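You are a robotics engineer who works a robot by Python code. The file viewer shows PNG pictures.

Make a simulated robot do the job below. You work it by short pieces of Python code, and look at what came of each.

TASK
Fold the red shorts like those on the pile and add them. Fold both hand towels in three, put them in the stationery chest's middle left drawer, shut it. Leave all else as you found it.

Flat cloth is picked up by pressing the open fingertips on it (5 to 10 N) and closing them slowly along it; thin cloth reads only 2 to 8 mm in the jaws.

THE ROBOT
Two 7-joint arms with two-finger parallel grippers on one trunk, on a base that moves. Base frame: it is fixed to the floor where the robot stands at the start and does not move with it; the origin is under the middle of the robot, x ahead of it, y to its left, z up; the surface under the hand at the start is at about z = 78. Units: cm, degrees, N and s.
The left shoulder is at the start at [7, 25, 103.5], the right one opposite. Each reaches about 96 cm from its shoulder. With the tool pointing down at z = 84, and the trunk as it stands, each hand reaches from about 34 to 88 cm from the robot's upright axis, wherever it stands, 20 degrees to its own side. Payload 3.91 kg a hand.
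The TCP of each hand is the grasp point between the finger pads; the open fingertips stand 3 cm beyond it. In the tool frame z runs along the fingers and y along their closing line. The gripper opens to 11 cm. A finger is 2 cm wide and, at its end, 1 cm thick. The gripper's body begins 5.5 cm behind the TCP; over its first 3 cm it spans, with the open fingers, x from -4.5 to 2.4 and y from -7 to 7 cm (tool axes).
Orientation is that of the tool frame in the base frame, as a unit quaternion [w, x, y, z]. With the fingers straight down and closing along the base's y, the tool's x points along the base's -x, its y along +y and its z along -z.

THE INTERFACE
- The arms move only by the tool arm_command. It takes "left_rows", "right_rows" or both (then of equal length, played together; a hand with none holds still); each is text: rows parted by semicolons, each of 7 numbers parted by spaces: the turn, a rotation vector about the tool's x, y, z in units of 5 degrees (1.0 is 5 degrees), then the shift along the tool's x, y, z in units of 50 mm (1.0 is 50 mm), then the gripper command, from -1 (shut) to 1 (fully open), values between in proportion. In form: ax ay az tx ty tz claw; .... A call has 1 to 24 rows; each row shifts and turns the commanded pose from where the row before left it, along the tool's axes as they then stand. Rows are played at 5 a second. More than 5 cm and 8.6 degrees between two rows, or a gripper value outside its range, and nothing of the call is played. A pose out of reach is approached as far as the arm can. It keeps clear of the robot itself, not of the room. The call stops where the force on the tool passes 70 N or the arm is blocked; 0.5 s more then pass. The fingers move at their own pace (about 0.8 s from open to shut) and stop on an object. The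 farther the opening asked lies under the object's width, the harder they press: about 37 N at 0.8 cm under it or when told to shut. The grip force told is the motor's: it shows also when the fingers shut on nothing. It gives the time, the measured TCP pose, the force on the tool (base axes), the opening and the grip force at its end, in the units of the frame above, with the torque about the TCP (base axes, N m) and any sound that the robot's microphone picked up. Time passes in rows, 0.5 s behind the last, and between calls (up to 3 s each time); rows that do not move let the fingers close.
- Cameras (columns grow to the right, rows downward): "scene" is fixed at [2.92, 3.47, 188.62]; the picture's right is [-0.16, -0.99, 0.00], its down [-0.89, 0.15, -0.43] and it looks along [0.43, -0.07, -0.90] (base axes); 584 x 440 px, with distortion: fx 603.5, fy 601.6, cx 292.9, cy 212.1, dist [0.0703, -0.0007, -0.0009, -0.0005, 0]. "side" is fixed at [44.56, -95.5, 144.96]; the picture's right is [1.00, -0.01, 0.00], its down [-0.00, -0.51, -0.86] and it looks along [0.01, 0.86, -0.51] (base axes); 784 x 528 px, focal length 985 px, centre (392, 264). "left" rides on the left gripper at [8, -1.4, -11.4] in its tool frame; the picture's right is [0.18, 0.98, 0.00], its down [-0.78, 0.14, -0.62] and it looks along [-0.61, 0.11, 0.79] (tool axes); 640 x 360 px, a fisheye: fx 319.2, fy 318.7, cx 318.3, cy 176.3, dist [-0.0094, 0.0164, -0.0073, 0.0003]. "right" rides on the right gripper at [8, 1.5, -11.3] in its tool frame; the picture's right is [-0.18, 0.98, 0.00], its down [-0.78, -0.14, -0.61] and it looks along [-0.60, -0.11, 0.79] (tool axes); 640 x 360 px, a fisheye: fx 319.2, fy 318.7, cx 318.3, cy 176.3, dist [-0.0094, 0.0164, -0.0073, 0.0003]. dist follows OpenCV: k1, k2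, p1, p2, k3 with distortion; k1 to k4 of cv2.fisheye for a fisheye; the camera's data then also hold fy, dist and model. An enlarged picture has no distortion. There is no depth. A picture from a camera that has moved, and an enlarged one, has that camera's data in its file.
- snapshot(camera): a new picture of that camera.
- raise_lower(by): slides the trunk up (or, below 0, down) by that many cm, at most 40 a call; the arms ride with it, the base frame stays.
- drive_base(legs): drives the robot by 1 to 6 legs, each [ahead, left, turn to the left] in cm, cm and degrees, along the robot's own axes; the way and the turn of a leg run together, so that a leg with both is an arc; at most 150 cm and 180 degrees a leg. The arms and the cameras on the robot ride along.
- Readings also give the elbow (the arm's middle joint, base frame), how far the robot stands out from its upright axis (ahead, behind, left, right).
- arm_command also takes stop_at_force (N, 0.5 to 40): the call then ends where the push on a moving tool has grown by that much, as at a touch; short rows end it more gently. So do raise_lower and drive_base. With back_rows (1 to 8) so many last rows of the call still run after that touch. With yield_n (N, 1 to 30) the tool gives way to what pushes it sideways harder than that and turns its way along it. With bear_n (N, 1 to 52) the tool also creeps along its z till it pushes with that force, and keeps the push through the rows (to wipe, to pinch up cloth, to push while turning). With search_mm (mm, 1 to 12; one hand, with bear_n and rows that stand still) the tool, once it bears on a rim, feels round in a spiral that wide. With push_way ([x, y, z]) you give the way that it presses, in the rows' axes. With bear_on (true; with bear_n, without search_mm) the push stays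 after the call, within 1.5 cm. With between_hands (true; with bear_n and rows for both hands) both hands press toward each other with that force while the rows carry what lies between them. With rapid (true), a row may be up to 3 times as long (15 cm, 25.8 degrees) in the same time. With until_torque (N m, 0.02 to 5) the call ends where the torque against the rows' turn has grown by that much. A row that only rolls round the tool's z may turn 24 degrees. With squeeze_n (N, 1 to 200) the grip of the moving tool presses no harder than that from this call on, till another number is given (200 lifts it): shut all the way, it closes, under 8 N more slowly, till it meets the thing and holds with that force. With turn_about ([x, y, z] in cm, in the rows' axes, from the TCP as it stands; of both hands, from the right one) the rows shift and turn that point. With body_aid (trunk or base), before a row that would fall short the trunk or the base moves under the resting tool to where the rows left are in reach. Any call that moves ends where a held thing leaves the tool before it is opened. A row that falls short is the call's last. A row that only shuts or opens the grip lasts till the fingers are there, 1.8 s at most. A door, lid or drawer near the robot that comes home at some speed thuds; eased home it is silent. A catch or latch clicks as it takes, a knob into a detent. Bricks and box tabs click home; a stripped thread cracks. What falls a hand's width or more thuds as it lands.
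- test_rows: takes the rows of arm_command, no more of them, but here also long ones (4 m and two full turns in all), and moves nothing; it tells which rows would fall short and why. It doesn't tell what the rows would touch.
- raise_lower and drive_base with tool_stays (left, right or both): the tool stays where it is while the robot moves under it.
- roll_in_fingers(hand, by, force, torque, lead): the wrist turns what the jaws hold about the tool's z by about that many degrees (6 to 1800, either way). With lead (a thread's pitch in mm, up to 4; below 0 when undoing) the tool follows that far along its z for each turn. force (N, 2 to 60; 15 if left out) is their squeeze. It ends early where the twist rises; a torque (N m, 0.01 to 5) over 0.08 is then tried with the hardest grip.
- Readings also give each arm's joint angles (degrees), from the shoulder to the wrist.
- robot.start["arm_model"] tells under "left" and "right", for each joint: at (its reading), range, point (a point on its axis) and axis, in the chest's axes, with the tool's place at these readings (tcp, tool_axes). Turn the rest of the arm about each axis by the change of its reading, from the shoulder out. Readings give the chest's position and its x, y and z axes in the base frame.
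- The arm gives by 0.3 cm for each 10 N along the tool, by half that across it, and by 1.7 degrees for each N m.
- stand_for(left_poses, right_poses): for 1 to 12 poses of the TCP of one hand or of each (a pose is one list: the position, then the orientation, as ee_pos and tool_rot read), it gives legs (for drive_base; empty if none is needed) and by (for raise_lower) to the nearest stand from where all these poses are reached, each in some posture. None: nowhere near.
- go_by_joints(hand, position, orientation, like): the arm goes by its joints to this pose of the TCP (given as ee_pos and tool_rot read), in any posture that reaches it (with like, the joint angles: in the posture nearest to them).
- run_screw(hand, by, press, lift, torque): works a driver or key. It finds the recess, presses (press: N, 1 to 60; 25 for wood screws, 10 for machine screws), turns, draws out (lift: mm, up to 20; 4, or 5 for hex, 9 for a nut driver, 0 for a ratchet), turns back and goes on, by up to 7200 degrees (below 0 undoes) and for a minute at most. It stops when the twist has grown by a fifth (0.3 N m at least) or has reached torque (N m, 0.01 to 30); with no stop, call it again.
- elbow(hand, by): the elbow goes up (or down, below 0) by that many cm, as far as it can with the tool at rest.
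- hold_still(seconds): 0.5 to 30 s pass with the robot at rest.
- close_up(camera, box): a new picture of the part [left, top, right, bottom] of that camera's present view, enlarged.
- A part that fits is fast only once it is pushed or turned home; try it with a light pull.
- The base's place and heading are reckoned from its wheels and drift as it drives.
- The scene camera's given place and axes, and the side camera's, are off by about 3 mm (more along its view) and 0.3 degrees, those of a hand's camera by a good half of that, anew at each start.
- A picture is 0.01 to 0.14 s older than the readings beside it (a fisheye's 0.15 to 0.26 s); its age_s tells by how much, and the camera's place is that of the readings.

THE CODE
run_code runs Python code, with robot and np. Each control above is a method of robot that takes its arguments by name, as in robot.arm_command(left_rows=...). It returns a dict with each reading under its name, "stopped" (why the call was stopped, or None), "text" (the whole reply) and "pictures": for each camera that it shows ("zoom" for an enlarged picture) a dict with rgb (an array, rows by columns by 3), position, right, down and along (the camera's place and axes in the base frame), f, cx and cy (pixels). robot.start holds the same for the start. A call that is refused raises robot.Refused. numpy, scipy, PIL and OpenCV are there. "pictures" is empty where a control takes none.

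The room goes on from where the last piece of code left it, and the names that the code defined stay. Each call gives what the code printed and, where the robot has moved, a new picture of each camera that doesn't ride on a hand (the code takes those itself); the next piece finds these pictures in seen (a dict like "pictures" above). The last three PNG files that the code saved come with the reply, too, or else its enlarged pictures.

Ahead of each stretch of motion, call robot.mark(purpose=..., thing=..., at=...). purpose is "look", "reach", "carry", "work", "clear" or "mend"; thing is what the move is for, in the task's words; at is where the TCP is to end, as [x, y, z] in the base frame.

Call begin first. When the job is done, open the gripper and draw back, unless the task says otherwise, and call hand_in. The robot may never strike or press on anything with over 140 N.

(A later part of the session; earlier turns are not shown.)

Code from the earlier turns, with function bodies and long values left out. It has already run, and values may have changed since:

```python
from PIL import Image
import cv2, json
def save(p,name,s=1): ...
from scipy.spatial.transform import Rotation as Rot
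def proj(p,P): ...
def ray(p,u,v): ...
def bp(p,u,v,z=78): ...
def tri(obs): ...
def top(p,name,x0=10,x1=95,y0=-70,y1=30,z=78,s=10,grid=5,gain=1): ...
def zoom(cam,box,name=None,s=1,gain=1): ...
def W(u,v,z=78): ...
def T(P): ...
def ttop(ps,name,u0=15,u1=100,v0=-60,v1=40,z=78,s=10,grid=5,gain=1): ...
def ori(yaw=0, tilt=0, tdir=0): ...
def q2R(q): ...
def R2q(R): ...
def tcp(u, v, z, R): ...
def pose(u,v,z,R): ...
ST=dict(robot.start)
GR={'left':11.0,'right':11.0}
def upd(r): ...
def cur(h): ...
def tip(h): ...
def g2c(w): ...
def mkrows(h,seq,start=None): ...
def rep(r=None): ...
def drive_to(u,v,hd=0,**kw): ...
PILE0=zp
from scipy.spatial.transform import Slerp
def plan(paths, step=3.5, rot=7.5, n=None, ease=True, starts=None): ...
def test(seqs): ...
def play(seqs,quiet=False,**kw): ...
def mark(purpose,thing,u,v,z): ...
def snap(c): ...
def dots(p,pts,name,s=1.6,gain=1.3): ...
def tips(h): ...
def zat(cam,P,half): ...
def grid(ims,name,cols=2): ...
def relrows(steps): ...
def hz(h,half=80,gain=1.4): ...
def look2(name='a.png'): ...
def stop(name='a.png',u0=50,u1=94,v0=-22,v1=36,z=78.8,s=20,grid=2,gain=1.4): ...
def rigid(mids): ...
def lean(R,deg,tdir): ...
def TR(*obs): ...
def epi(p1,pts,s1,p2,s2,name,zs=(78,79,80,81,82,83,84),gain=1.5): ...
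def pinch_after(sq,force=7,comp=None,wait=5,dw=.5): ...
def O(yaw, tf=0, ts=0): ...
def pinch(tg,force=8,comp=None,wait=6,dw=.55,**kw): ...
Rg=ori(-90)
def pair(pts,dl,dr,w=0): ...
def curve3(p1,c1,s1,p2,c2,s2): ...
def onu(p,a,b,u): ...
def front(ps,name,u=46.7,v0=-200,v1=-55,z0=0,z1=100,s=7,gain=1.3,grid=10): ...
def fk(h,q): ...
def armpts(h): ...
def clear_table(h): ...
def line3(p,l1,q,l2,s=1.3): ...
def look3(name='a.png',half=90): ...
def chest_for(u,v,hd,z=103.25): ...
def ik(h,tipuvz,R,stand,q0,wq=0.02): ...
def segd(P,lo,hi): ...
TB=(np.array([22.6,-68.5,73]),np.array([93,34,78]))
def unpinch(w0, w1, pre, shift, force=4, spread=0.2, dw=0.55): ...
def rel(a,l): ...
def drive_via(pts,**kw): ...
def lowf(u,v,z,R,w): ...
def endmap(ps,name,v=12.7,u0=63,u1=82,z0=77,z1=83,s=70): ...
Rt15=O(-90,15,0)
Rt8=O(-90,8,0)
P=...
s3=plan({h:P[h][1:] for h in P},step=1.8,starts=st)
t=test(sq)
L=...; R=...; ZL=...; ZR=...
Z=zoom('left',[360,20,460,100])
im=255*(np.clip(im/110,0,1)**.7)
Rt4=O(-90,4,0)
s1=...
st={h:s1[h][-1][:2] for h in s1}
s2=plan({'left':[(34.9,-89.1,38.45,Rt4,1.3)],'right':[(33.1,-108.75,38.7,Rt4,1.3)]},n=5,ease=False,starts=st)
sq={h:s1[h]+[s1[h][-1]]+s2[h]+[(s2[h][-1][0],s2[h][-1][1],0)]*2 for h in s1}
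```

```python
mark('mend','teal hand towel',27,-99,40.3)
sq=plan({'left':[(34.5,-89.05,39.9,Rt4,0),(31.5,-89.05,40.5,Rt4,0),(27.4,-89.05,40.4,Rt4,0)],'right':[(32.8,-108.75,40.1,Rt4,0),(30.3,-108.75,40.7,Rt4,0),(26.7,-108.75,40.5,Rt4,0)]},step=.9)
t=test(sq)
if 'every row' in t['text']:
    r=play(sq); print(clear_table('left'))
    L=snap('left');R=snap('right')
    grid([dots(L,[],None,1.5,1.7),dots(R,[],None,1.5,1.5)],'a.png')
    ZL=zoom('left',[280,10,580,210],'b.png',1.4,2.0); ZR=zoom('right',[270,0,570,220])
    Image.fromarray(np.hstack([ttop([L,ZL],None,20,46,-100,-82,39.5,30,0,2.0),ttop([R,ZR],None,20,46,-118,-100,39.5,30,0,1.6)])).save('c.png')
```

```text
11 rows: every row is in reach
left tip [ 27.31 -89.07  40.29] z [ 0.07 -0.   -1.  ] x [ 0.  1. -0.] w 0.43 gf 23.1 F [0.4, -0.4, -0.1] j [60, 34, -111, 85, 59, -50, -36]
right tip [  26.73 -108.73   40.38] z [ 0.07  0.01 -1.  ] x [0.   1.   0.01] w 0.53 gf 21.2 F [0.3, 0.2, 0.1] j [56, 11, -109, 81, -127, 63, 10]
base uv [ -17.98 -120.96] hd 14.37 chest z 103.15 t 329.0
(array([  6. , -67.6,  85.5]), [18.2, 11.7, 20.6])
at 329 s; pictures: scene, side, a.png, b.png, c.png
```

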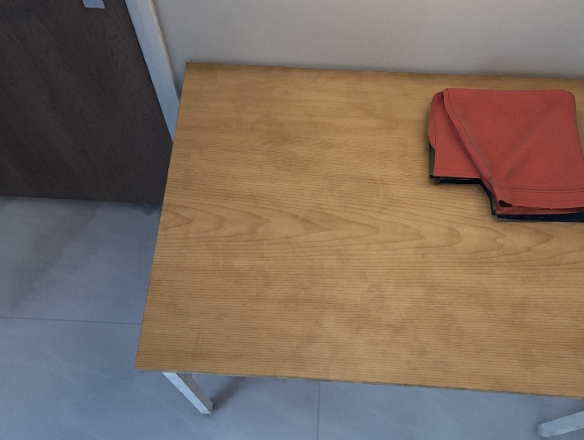

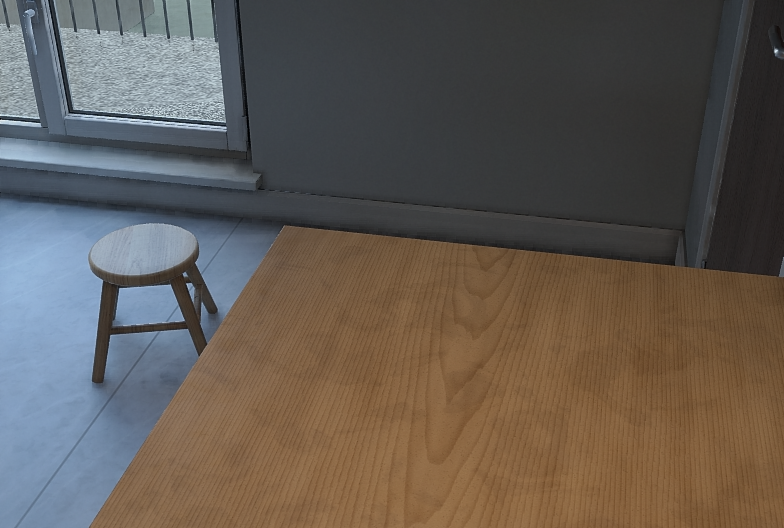

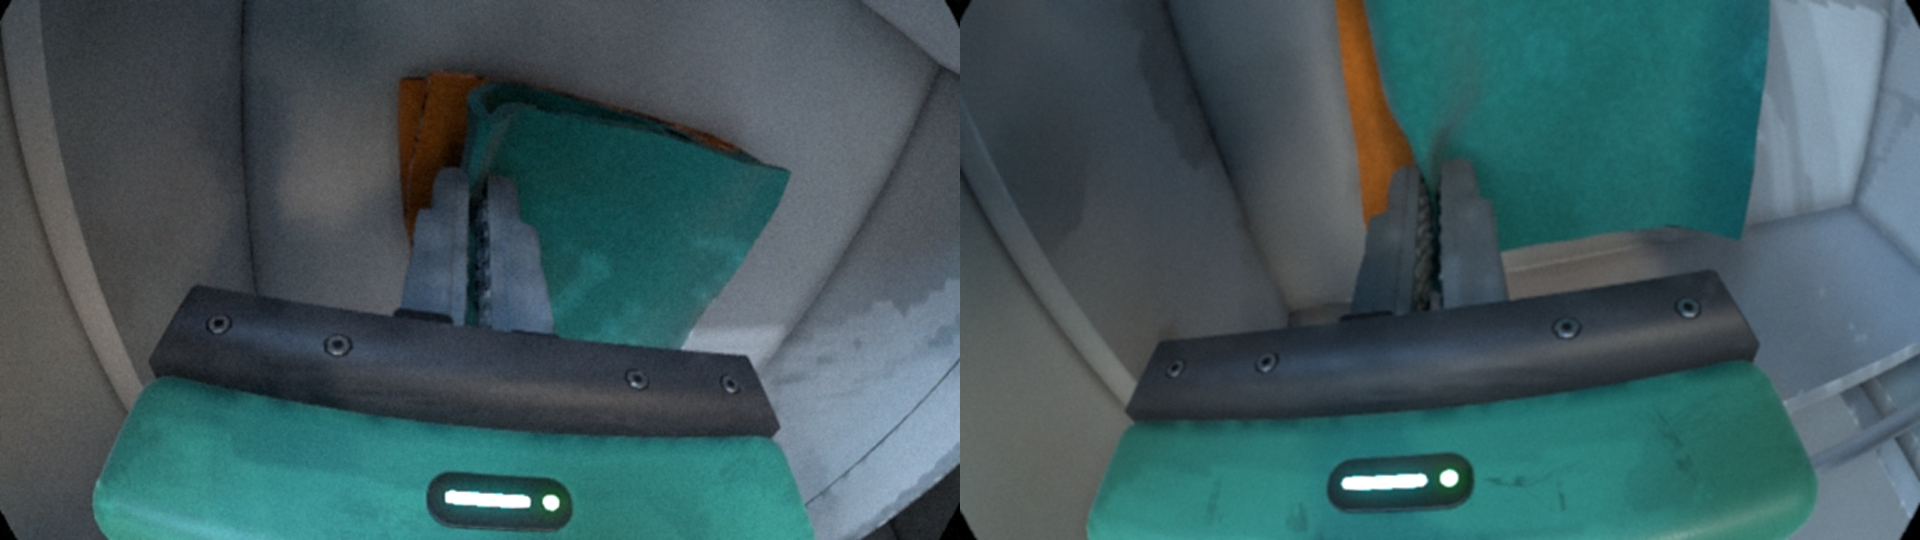

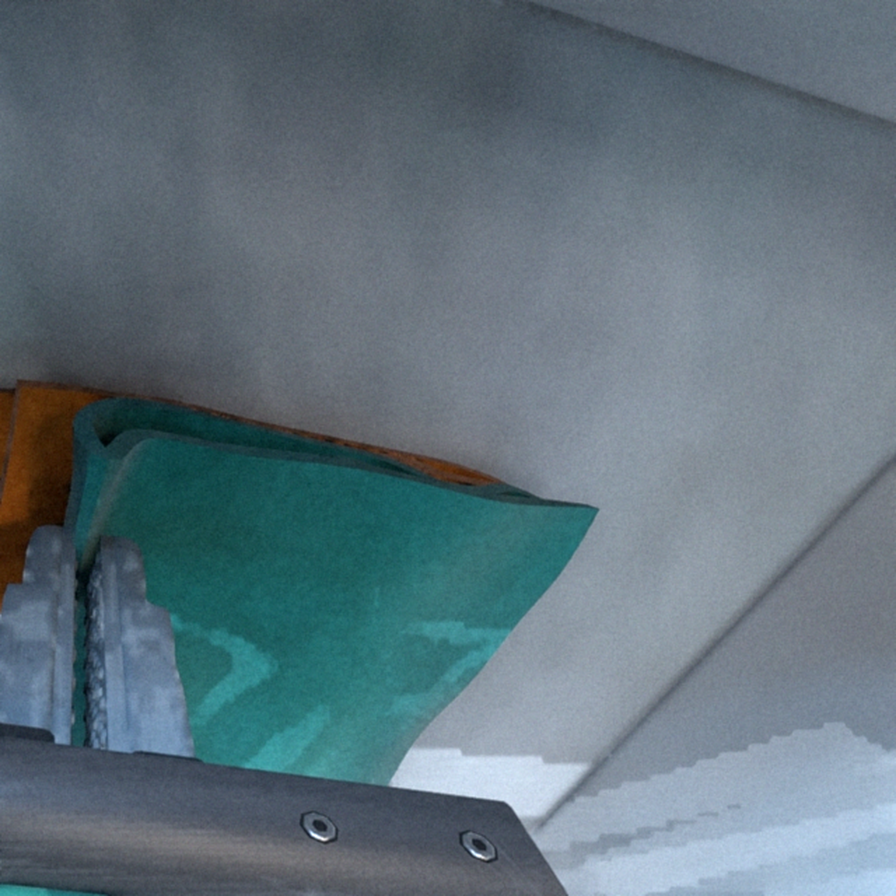

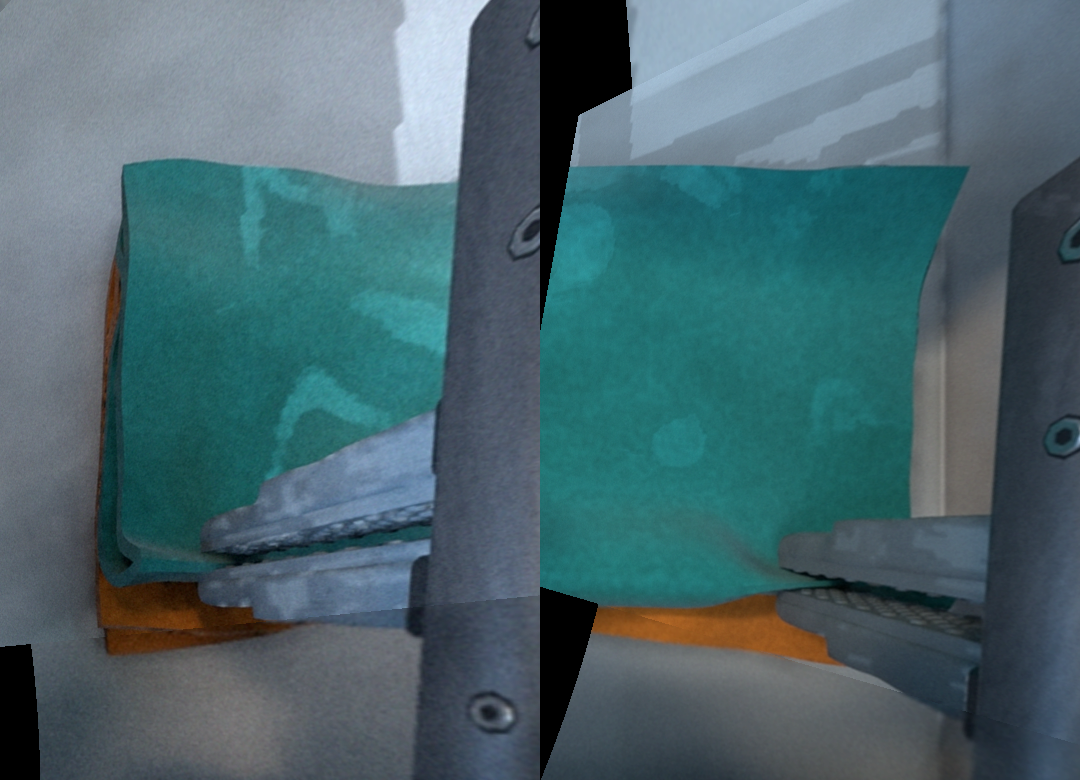

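```python
mark('clear','teal hand towel',29,-99,57)
s1=plan({'left':[(26.5,-89.05,40.1,Rg,0)],'right':[(25.9,-108.75,40.2,Rg,0)]},n=3,ease=False)
st={h:s1[h][-1][:2] for h in s1}; GR['left']=GR['right']=1.2
s2=plan({'left':[(26.2,-89.05,40.8,Rg,3.4)],'right':[(25.7,-108.75,40.9,Rg,3.4)]},n=4,ease=False,starts=st)
st={h:s2[h][-1][:2] for h in s2}; GR['left']=GR['right']=3.4
s3=plan({'left':[(26.4,-89.05,44.5,Rg,4.5),(28.5,-88.5,58,Rg,8)],'right':[(26.0,-108.75,44.5,Rg,4.5),(28.5,-108.2,58,Rg,8)]},step=3.2,starts=st)
sq={h:s1[h]+s2[h]+s3[h] for h in s1}
t=test(sq)
if 'every row' in t['text']:
    r=play(sq); print(clear_table('left'))
    L=snap('left');R=snap('right'); L10,R10=L,R
    ZL=zoom('left',[220,0,480,220],'a.png',1.4,1.8)
    ttop([R],'b.png',16,50,-118,-96,39.8,24,2,1.5); ttop([L,ZL],'c.png',16,50,-118,-80,39.8,24,2,1.8)
```

```text
14 rows: every row is in reach
left tip [ 28.44 -88.45  58.09] z [ 0.01  0.   -1.  ] x [0. 1. 0.] w 7.96 gf 0.0 F [0.1, -0.8, -0.5] j [76, 41, -107, 102, 73, -67, -38]
right tip [  28.44 -108.21   58.06] z [ 0.01 -0.   -1.  ] x [-0.  1. -0.] w 7.97 gf 0.0 F [-0.1, 0.1, -0.1] j [69, 17, -100, 98, -113, 78, 10]
base uv [ -17.98 -120.96] hd 14.37 chest z 103.19 t 332.4
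(array([  5.6, -63.1,  95.3]), [24.2, 13.3, 20.0])
at 332 s; pictures: scene, side, a.png, b.png, c.png
```

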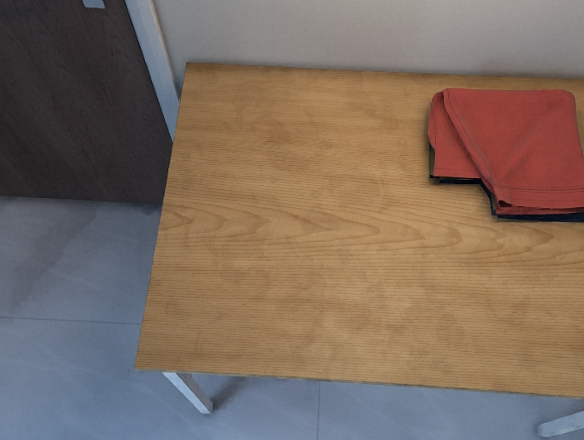

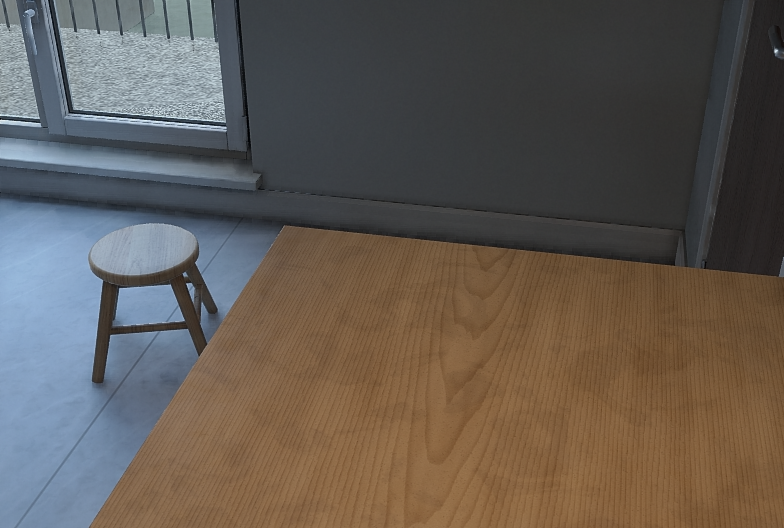

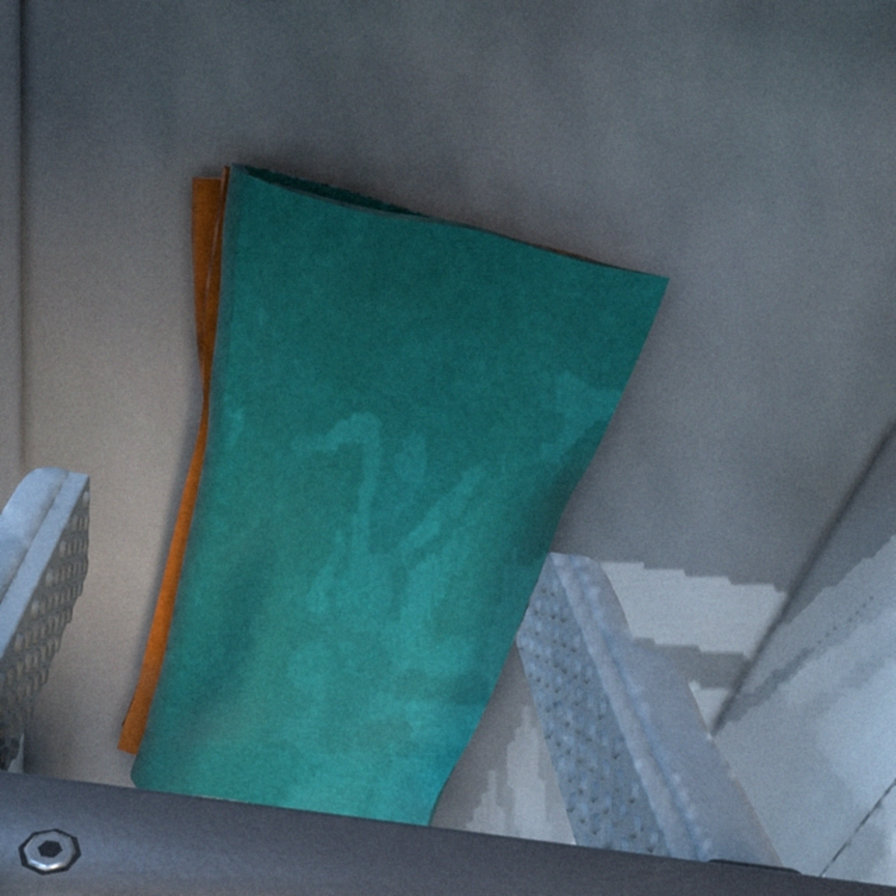

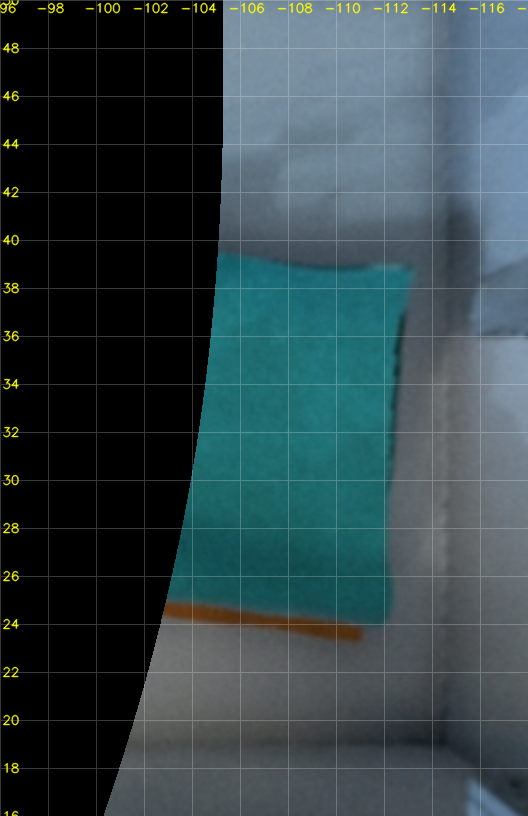

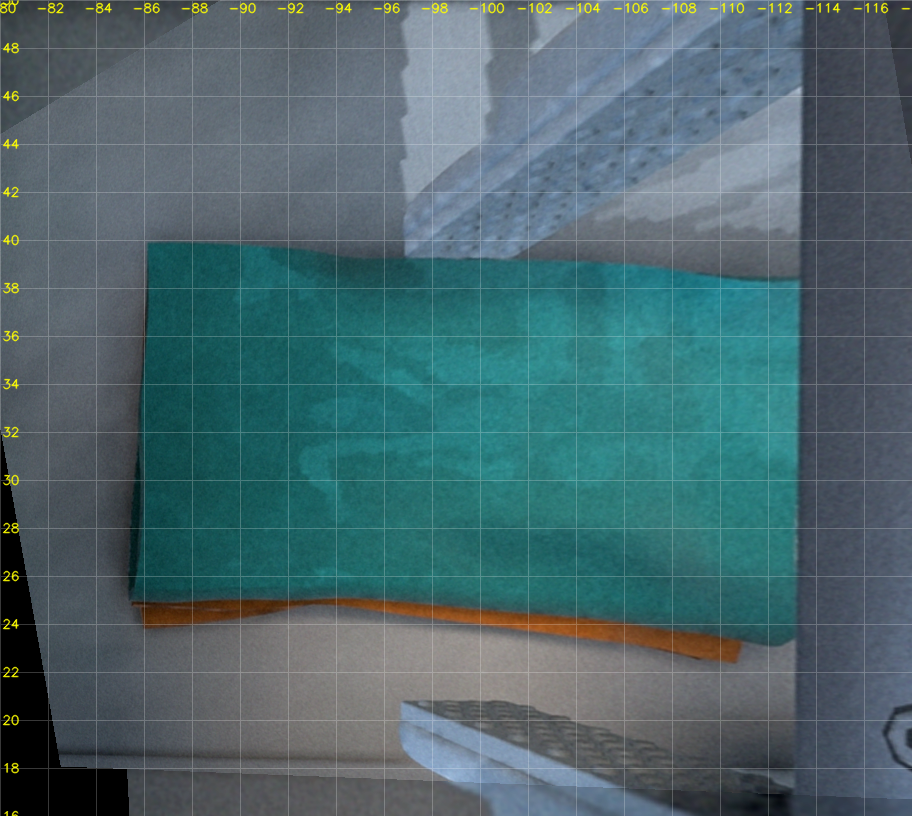

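```python
Z=zoom('left',[270,20,430,110]); im=np.asarray(Z['rgb']).astype(float); im=255*(np.clip(im/110,0,1)**.7)
Image.fromarray(cv2.resize(im.astype(np.uint8),None,fx=1.5,fy=1.5,interpolation=cv2.INTER_CUBIC)).save('a.png')
grid([dots(L,[],None,1.5,1.5),dots(R,[],None,1.5,1.4)],'b.png')
b=(-17.98,-120.96,14.37)
for h,v in(('left',-89),('left',-96.4),('right',-104),('right',-96.4)):
  for yaw,tl in((0,30),(0,22),(-90,42),(-45,35)):
    q=np.array(ST[h+'_joint angles']); RK_=O(yaw,tl,0); sl=Slerp([0,1],Rot.concatenate([Rg,RK_])); out=[]
    for t in np.linspace(.2,1,5): q,e,P=ik(h,(28.4-16*t,v,62),sl(t),b,q,.01)
    for u in(12,30,45.7):
        q,e,P=ik(h,(u,v,51),RK_,b,q,.01); out.append('%s e%.1f tb%s'%(np.round(q).astype(int).tolist(),e,segd(P,*TB)[1]))
    print(h,v,yaw,tl,*out)
```

```text
left -89 0 30 [37, 61, -98, 126, 1, -58, 81] e0.0 tb28.5 [51, 46, -94, 105, 23, -53, 68] e0.0 tb15.9 [58, 31, -92, 78, 41, -46, 52] e0.0 tb9.9
left -89 0 22 [44, 59, -100, 125, 15, -60, 76] e0.0 tb26.1 [55, 44, -95, 103, 36, -56, 62] e0.0 tb14.1 [60, 28, -91, 74, 52, -52, 44] e0.0 tb9.8
left -89 -90 42 [44, 59, -114, 125, -22, -59, 11] e0.0 tb30.2 [58, 46, -110, 107, 0, -49, 3] e0.0 tb16.9 [66, 31, -110, 82, 18, -37, -6] e0.0 tb10.0
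left -89 -45 35 [40, 60, -105, 126, -9, -57, 44] e0.0 tb29.3 [54, 46, -101, 106, 14, -50, 33] e0.0 tb16.3 [62, 31, -100, 80, 33, -41, 20] e0.0 tb9.8
left -96.4 0 30 [35, 50, -98, 127, -1, -69, 83] e0.0 tb29.3 [48, 38, -92, 106, 20, -62, 71] e0.0 tb18.1 [55, 24, -88, 79, 35, -53, 57] e0.0 tb13.0
left -96.4 0 22 [41, 49, -100, 126, 12, -71, 80] e0.0 tb26.6 [52, 36, -93, 104, 32, -64, 67] e0.0 tb16.2 [58, 22, -89, 74, 46, -57, 49] e0.0 tb12.8
left -96.4 -90 42 [47, 47, -120, 125, -20, -72, 13] e0.0 tb27.3 [59, 37, -113, 107, 1, -58, 7] e0.0 tb17.0 [65, 24, -111, 82, 17, -43, -2] e0.0 tb12.6
left -96.4 -45 35 [40, 49, -108, 126, -9, -69, 47] e0.0 tb28.7 [53, 38, -101, 107, 12, -59, 37] e0.0 tb17.6 [60, 25, -98, 81, 29, -47, 24] e0.0 tb12.5
right -104 0 30 [72, -16, -134, 101, -134, 84, -28] e0.0 tb41.7 [80, -6, -133, 90, -132, 67, -45] e0.0 tb35.8 [80, -2, -132, 70, -124, 53, -67] e0.0 tb35.6
right -104 0 22 [71, -11, -129, 102, -132, 79, -34] e0.0 tb40.2 [78, -1, -128, 89, -127, 64, -54] e0.0 tb35.6 [77, 1, -125, 67, -116, 54, -80] e0.0 tb35.5
right -104 -90 42 [58, -12, -128, 98, -152, 103, 55] e0.0 tb44.0 [69, -2, -126, 90, -151, 84, 43] e0.0 tb36.7 [72, 1, -124, 72, -146, 66, 29] e0.0 tb36.0
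right -104 -45 35 [66, -15, -131, 100, -141, 93, 15] e0.0 tb42.6 [75, -4, -130, 91, -140, 75, 0] e0.0 tb36.1 [77, 0, -129, 71, -134, 58, -18] e0.0 tb35.7
right -96.4 0 30 [70, -23, -130, 88, -130, 82, -35] e0.0 tb35.4 [76, -13, -129, 77, -128, 68, -52] e0.0 tb28.3 [74, -10, -127, 55, -120, 55, -76] e0.0 tb28.1
right -96.4 0 22 [70, -19, -127, 89, -127, 77, -40] e0.0 tb33.7 [75, -10, -125, 76, -122, 65, -61] e0.0 tb28.0 [73, -9, -120, 51, -113, 56, -88] e0.0 tb28.0
right -96.4 -90 42 [59, -21, -128, 85, -146, 98, 51] e0.0 tb38.1 [68, -12, -125, 77, -145, 81, 39] e0.0 tb29.4 [70, -9, -123, 57, -141, 63, 24] e0.0 tb28.5
right -96.4 -45 35 [66, -23, -130, 87, -136, 89, 10] e0.0 tb36.5 [73, -13, -128, 78, -134, 73, -6] e0.0 tb28.7 [73, -10, -126, 56, -128, 58, -26] e0.0 tb28.2
at 332 s; pictures: a.png, b.png
```

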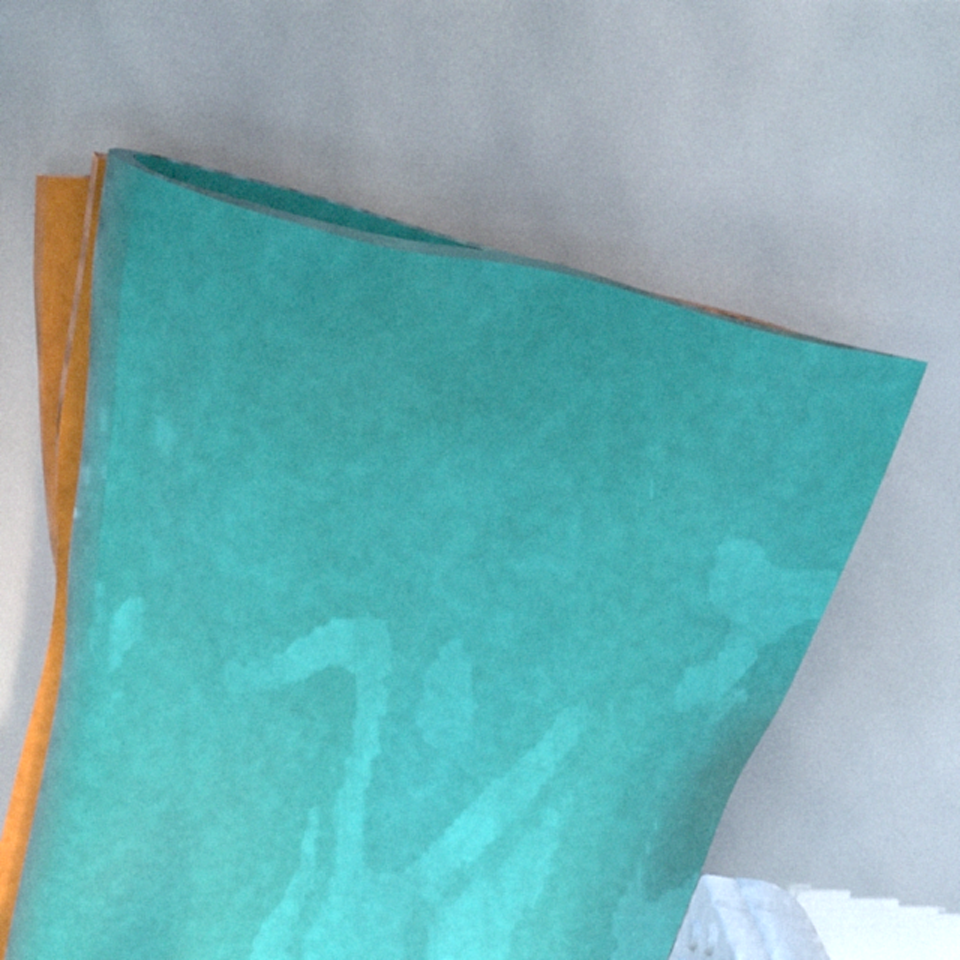

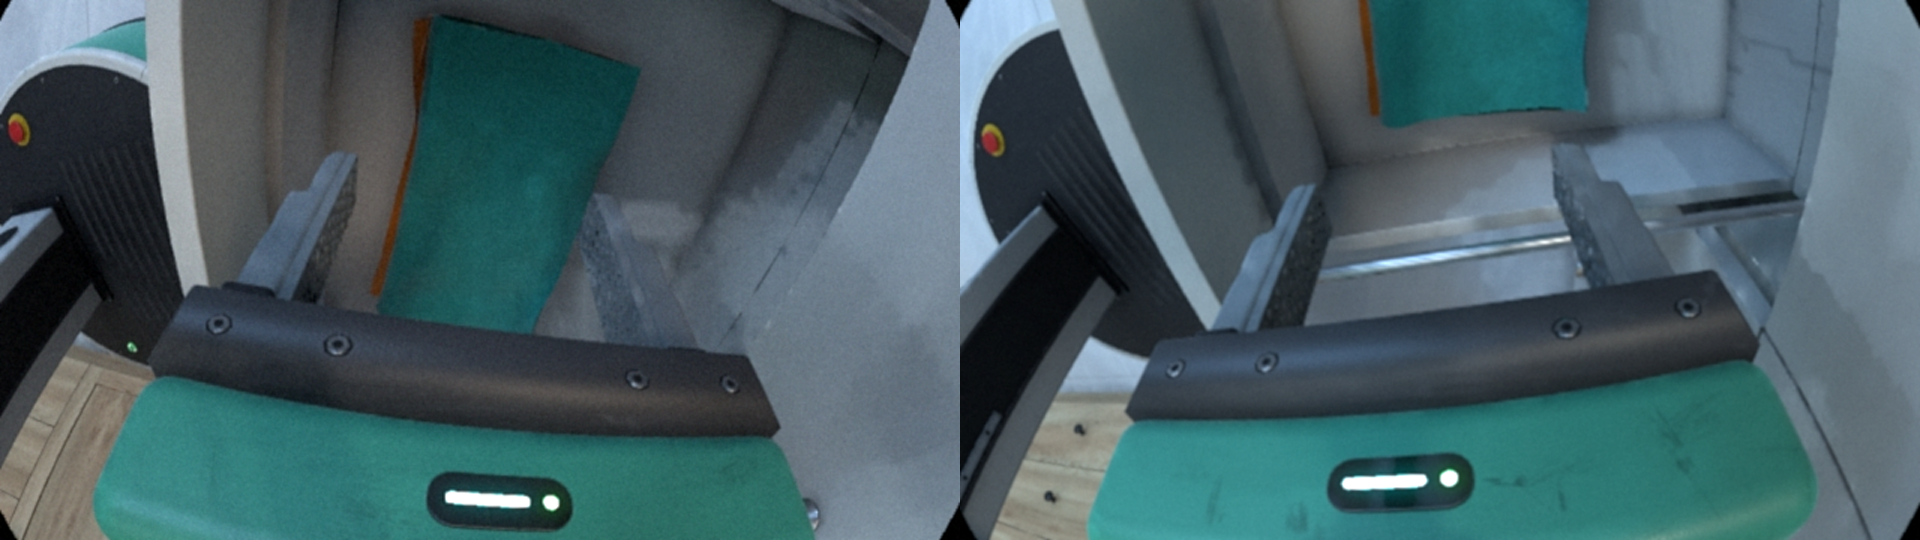

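```python
RP=O(0,35,0); sl=Slerp([0,1],Rot.concatenate([cur('left')[1],RP])); hd=14.37; Rr=ori(-90+hd)
mark('reach','middle left drawer',12.6,-91,51)
P={'left':[(22.5,-89,62,sl(.35),5),(14,-90.3,61,sl(.72),2),(11.6,-91,55.5,sl(.95),0),(12.6,-91,51,RP,0)],
   'right':[(27.5,-113,65,ori(-86),8.5),(25.5,-120,73,ori(-81),9),(23.8,-125,79,ori(-77),9),(23,-127,81,Rr,9)]}
sq=plan(P,step=3.6,rot=8)
t=test(sq)
if 'every row' in t['text']:
    r=play(sq); print(clear_table('left'))
    L=snap('left'); dots(L,[W(14.6,-91,51),W(14.6,-72.9,56),W(14.4,-120.2,56),W(12,-96.3,45.2)],'a.png',1.8,1.3)
```

```text
14 rows: every row is in reach
left tip [ 12.59 -91.17  50.96] z [ 0.57 -0.   -0.82] x [-0.82  0.   -0.57] w 0.0 gf 0.2 F [0.2, -0.2, 0.0] j [34, 58, -98, 126, -8, -61, 86]
right tip [  23.06 -127.01   80.95] z [-0.  0. -1.] x [-0.25  0.97  0.  ] w 8.87 gf 0.0 F [-0.1, 0.3, 0.0] j [90, 48, -90, 136, -90, 90, -1]
base uv [ -17.98 -120.96] hd 14.37 chest z 103.21 t 335.5
(array([-13.4, -60. ,  84. ]), [36.5, 29.9, 25.7])
at 336 s; pictures: scene, side, a.png
```

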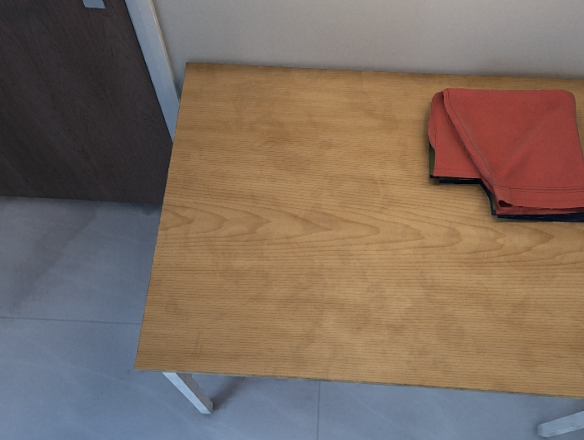

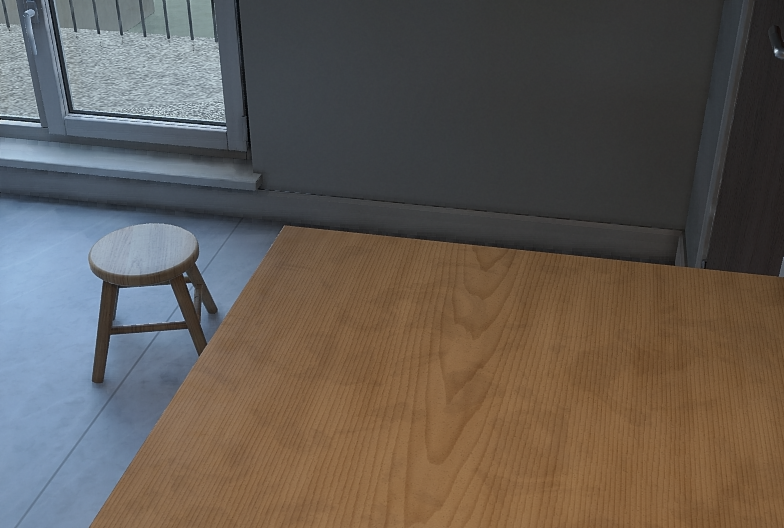

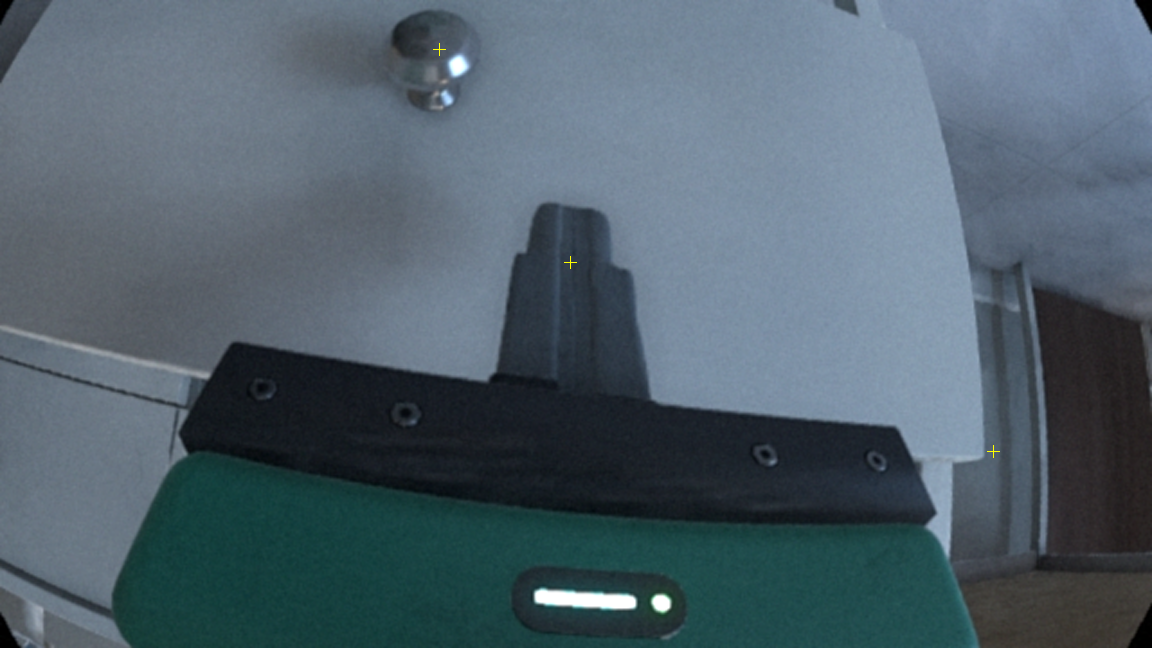

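```python
b=(-17.98,-120.96,14.37); q=np.array(ST['left_joint angles'])
for u in(20,28,36,42,45):
    q,e,P=ik('left',(u,-91.5,51),RP,b,q,.01); print(u,np.round(P[3]),segd(P,*TB))
ds=np.r_[.6,.6,.7,1.0,1.4,[1.85]*12,1.4,1.0,.6]; us=12.6+np.cumsum(ds); print(us[-1])
zax=RP.as_matrix()[:,2]
sq={'left':[(W(u,-91.2-.5*(u-12.6)/30,51)-3*zax,RP,0) for u in us]}
t=test(sq)
if 'every row' in t['text'] and segd(P,*TB)[1]>8:
    mark('work','middle left drawer',44.9,-91.7,51)
    r=play(sq); print(clear_table('left')); print([l for l in r['text'].split('\n') if 'sound' in l.lower()])
    L=snap('left'); dots(L,[],'a.png',1.8,1.3)
```

```text
20 [ -9. -61.  83.] [31.9, 24.3]
28 [ -4. -63.  83.] [27.1, 19.0]
36 [  1. -66.  83.] [22.3, 14.5]
42 [  5. -68.  84.] [18.9, 12.1]
45 [  6. -70.  84.] [17.3, 11.4]
42.10000000000001
20 rows: every row is in reach
left tip [ 41.7  -91.5   50.71] z [ 0.56  0.   -0.83] x [-0.83 -0.   -0.56] w 0.0 gf 0.0 F [-9.7, 2.5, -5.4] j [55, 34, -92, 89, 27, -49, 64]
right tip [  23.08 -127.02   80.92] z [-0.  0. -1.] x [-0.25  0.97  0.  ] w 8.87 gf 0.0 F [0.0, 0.0, 0.0] j [90, 48, -90, 136, -90, 90, -1]
base uv [ -17.98 -120.96] hd 14.37 chest z 103.15 t 339.9
(array([  4.6, -67.9,  83.5]), [18.9, 12.1, 23.0])
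[]
at 340 s; pictures: scene, side, a.png
```

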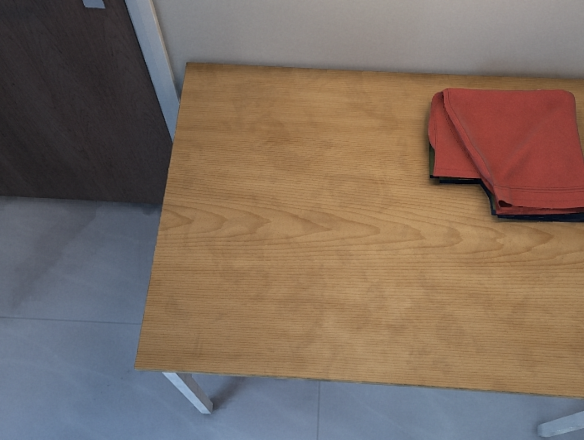

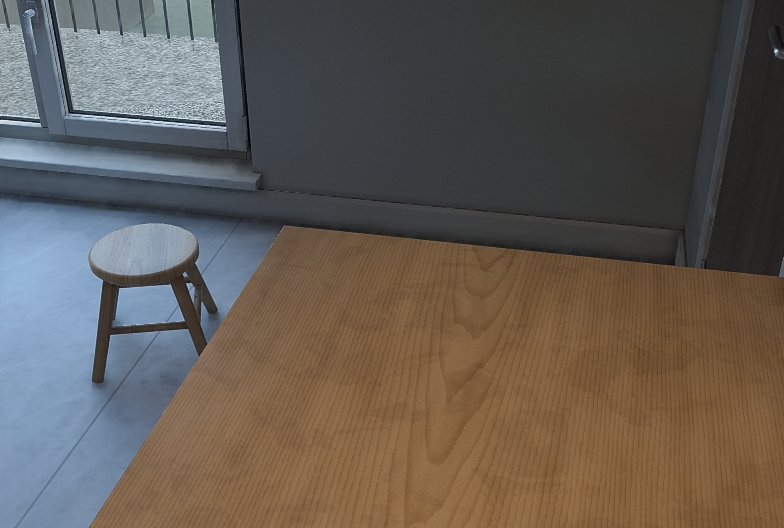

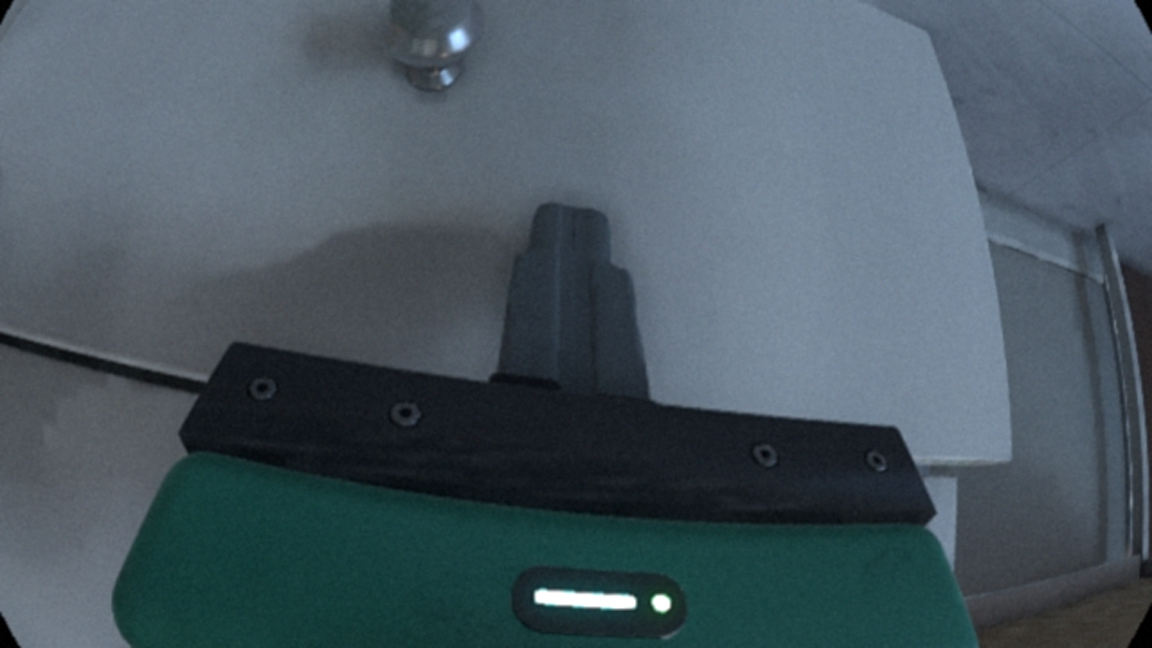

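```python
p,Q=cur('left'); d=W(1,0,0)
sq={'left':[(p+d*.4*(i+1),Q,0) for i in range(13)]}
r=play(sq,stop_at_force=10); print(r['text'][-500:]); print(clear_table('left'))
L=snap('left'); dots(L,[],'a.png',1.8,1.3)
```

```text
STOPPED: stopped in row 10 (left hand): the force on the tool changed by as much as was asked; the commanded pose now lies on the row's line, as far along as the tool got
left tip [ 44.91 -91.51  50.94] z [ 0.56  0.   -0.83] x [-0.83  0.   -0.56] w 0.0 gf 0.1 F [-3.3, 0.7, -0.9] j [57, 31, -92, 83, 30, -47, 62]
right tip [  23.09 -127.05   80.9 ] z [-0.  0. -1.] x [-0.25  0.97  0.  ] w 8.87 gf 0.1 F [-0.1, 0.2, 0.2] j [90, 48, -90, 136, -90, 90, -1]
base uv [ -17.97 -120.96] hd 14.37 chest z 103.2 t 342.5
, 103.21]
left joints allow a turn about the tool's z of: [280.0, -180.0]
trunk travel left (down, up): [-46.7, 47.3]
robot x, y, heading: [-43.86, -114.15, 1.8]
stands out: [70.0, 29.0, 51.0, 60.0]
chest position: [-43.7, -113.98, 103.2]
chest axes: [[0.9996, 0.0291, -0.0036], [-0.0291, 0.9996, 0.0001], [0.0036, 0.0, 1.0]]
heard: click
stopped in row 10 (left hand): the force on the tool changed by as much as was asked; the commanded pose now lies on the row's line, as far along as the tool got
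(array([  6.5, -69.3,  84. ]), [17.2, 11.2, 22.9])
at 342 s; pictures: scene, side, a.png
```

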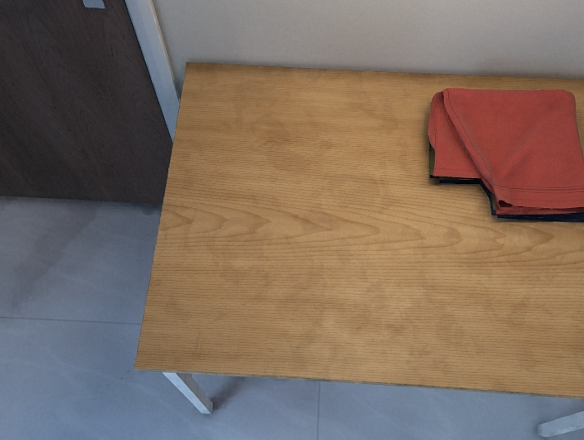

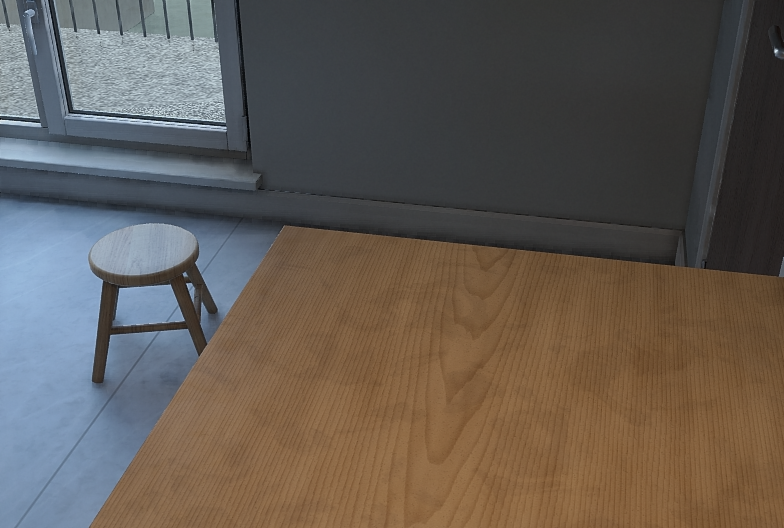

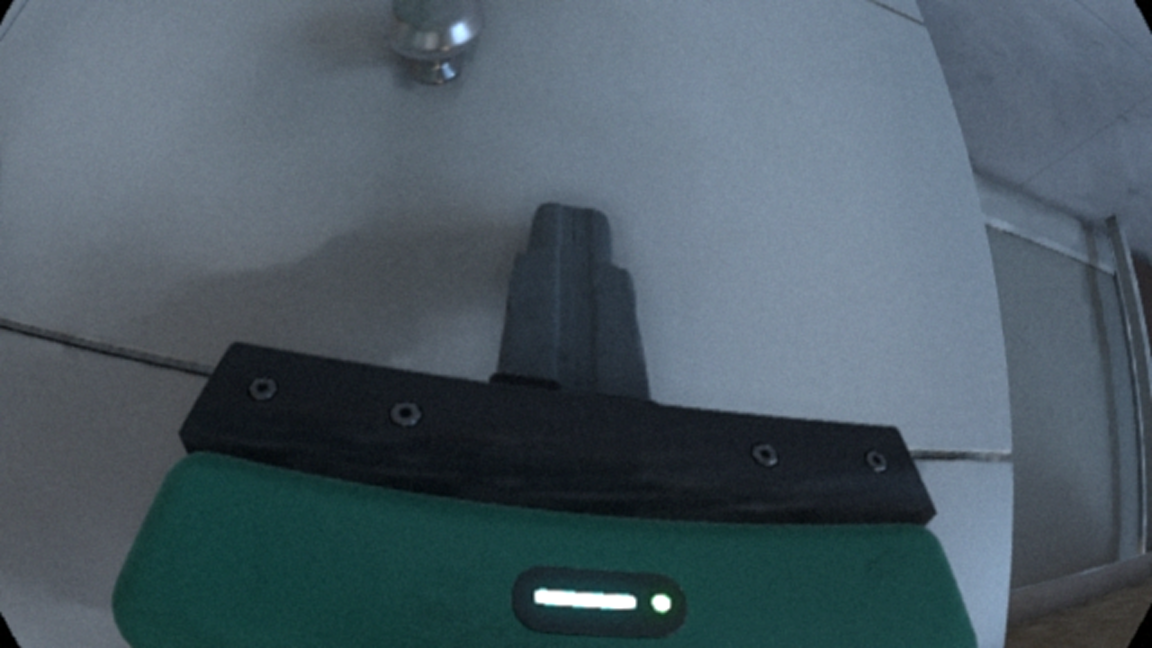

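```python
mark('clear','middle left drawer',23,-93,66)
sq=plan({'left':[(40,-91.7,52.5,RP,2),(23,-93,66,RP,9)]},step=3.6)
t=test(sq)
if 'every row' in t['text']:
    r=play(sq)
    L=snap('left');R=snap('right')
    grid([dots(L,[],None,1.5,1.4),dots(R,[],None,1.5,1.2)],'a.png')
    z=zat('scene',W(70,-36,83),100); zs=zat('side',W(68,-30,83),150)
    grid([dots(PILE0,[],None,1.2,1.3),dots(z,[],None,1.2,1.3)],'b.png')
    dots(robot.start['pictures']['scene'],[],'c.png',1.5,1.2)
```

```text
9 rows: every row is in reach
left tip [ 22.88 -93.02  65.91] z [ 0.58 -0.   -0.81] x [-0.81 -0.01 -0.58] w 9.01 gf 0.0 F [0.3, -0.2, -0.1] j [55, 54, -91, 134, 20, -72, 76]
right tip [  23.08 -127.02   80.9 ] z [-0.  0. -1.] x [-0.25  0.97  0.  ] w 8.87 gf 0.1 F [-0.1, 0.0, 0.0] j [90, 48, -90, 136, -90, 90, -1]
base uv [ -17.98 -120.96] hd 14.37 chest z 103.29 t 344.8
at 345 s; pictures: scene, side, a.png, b.png, c.png
```

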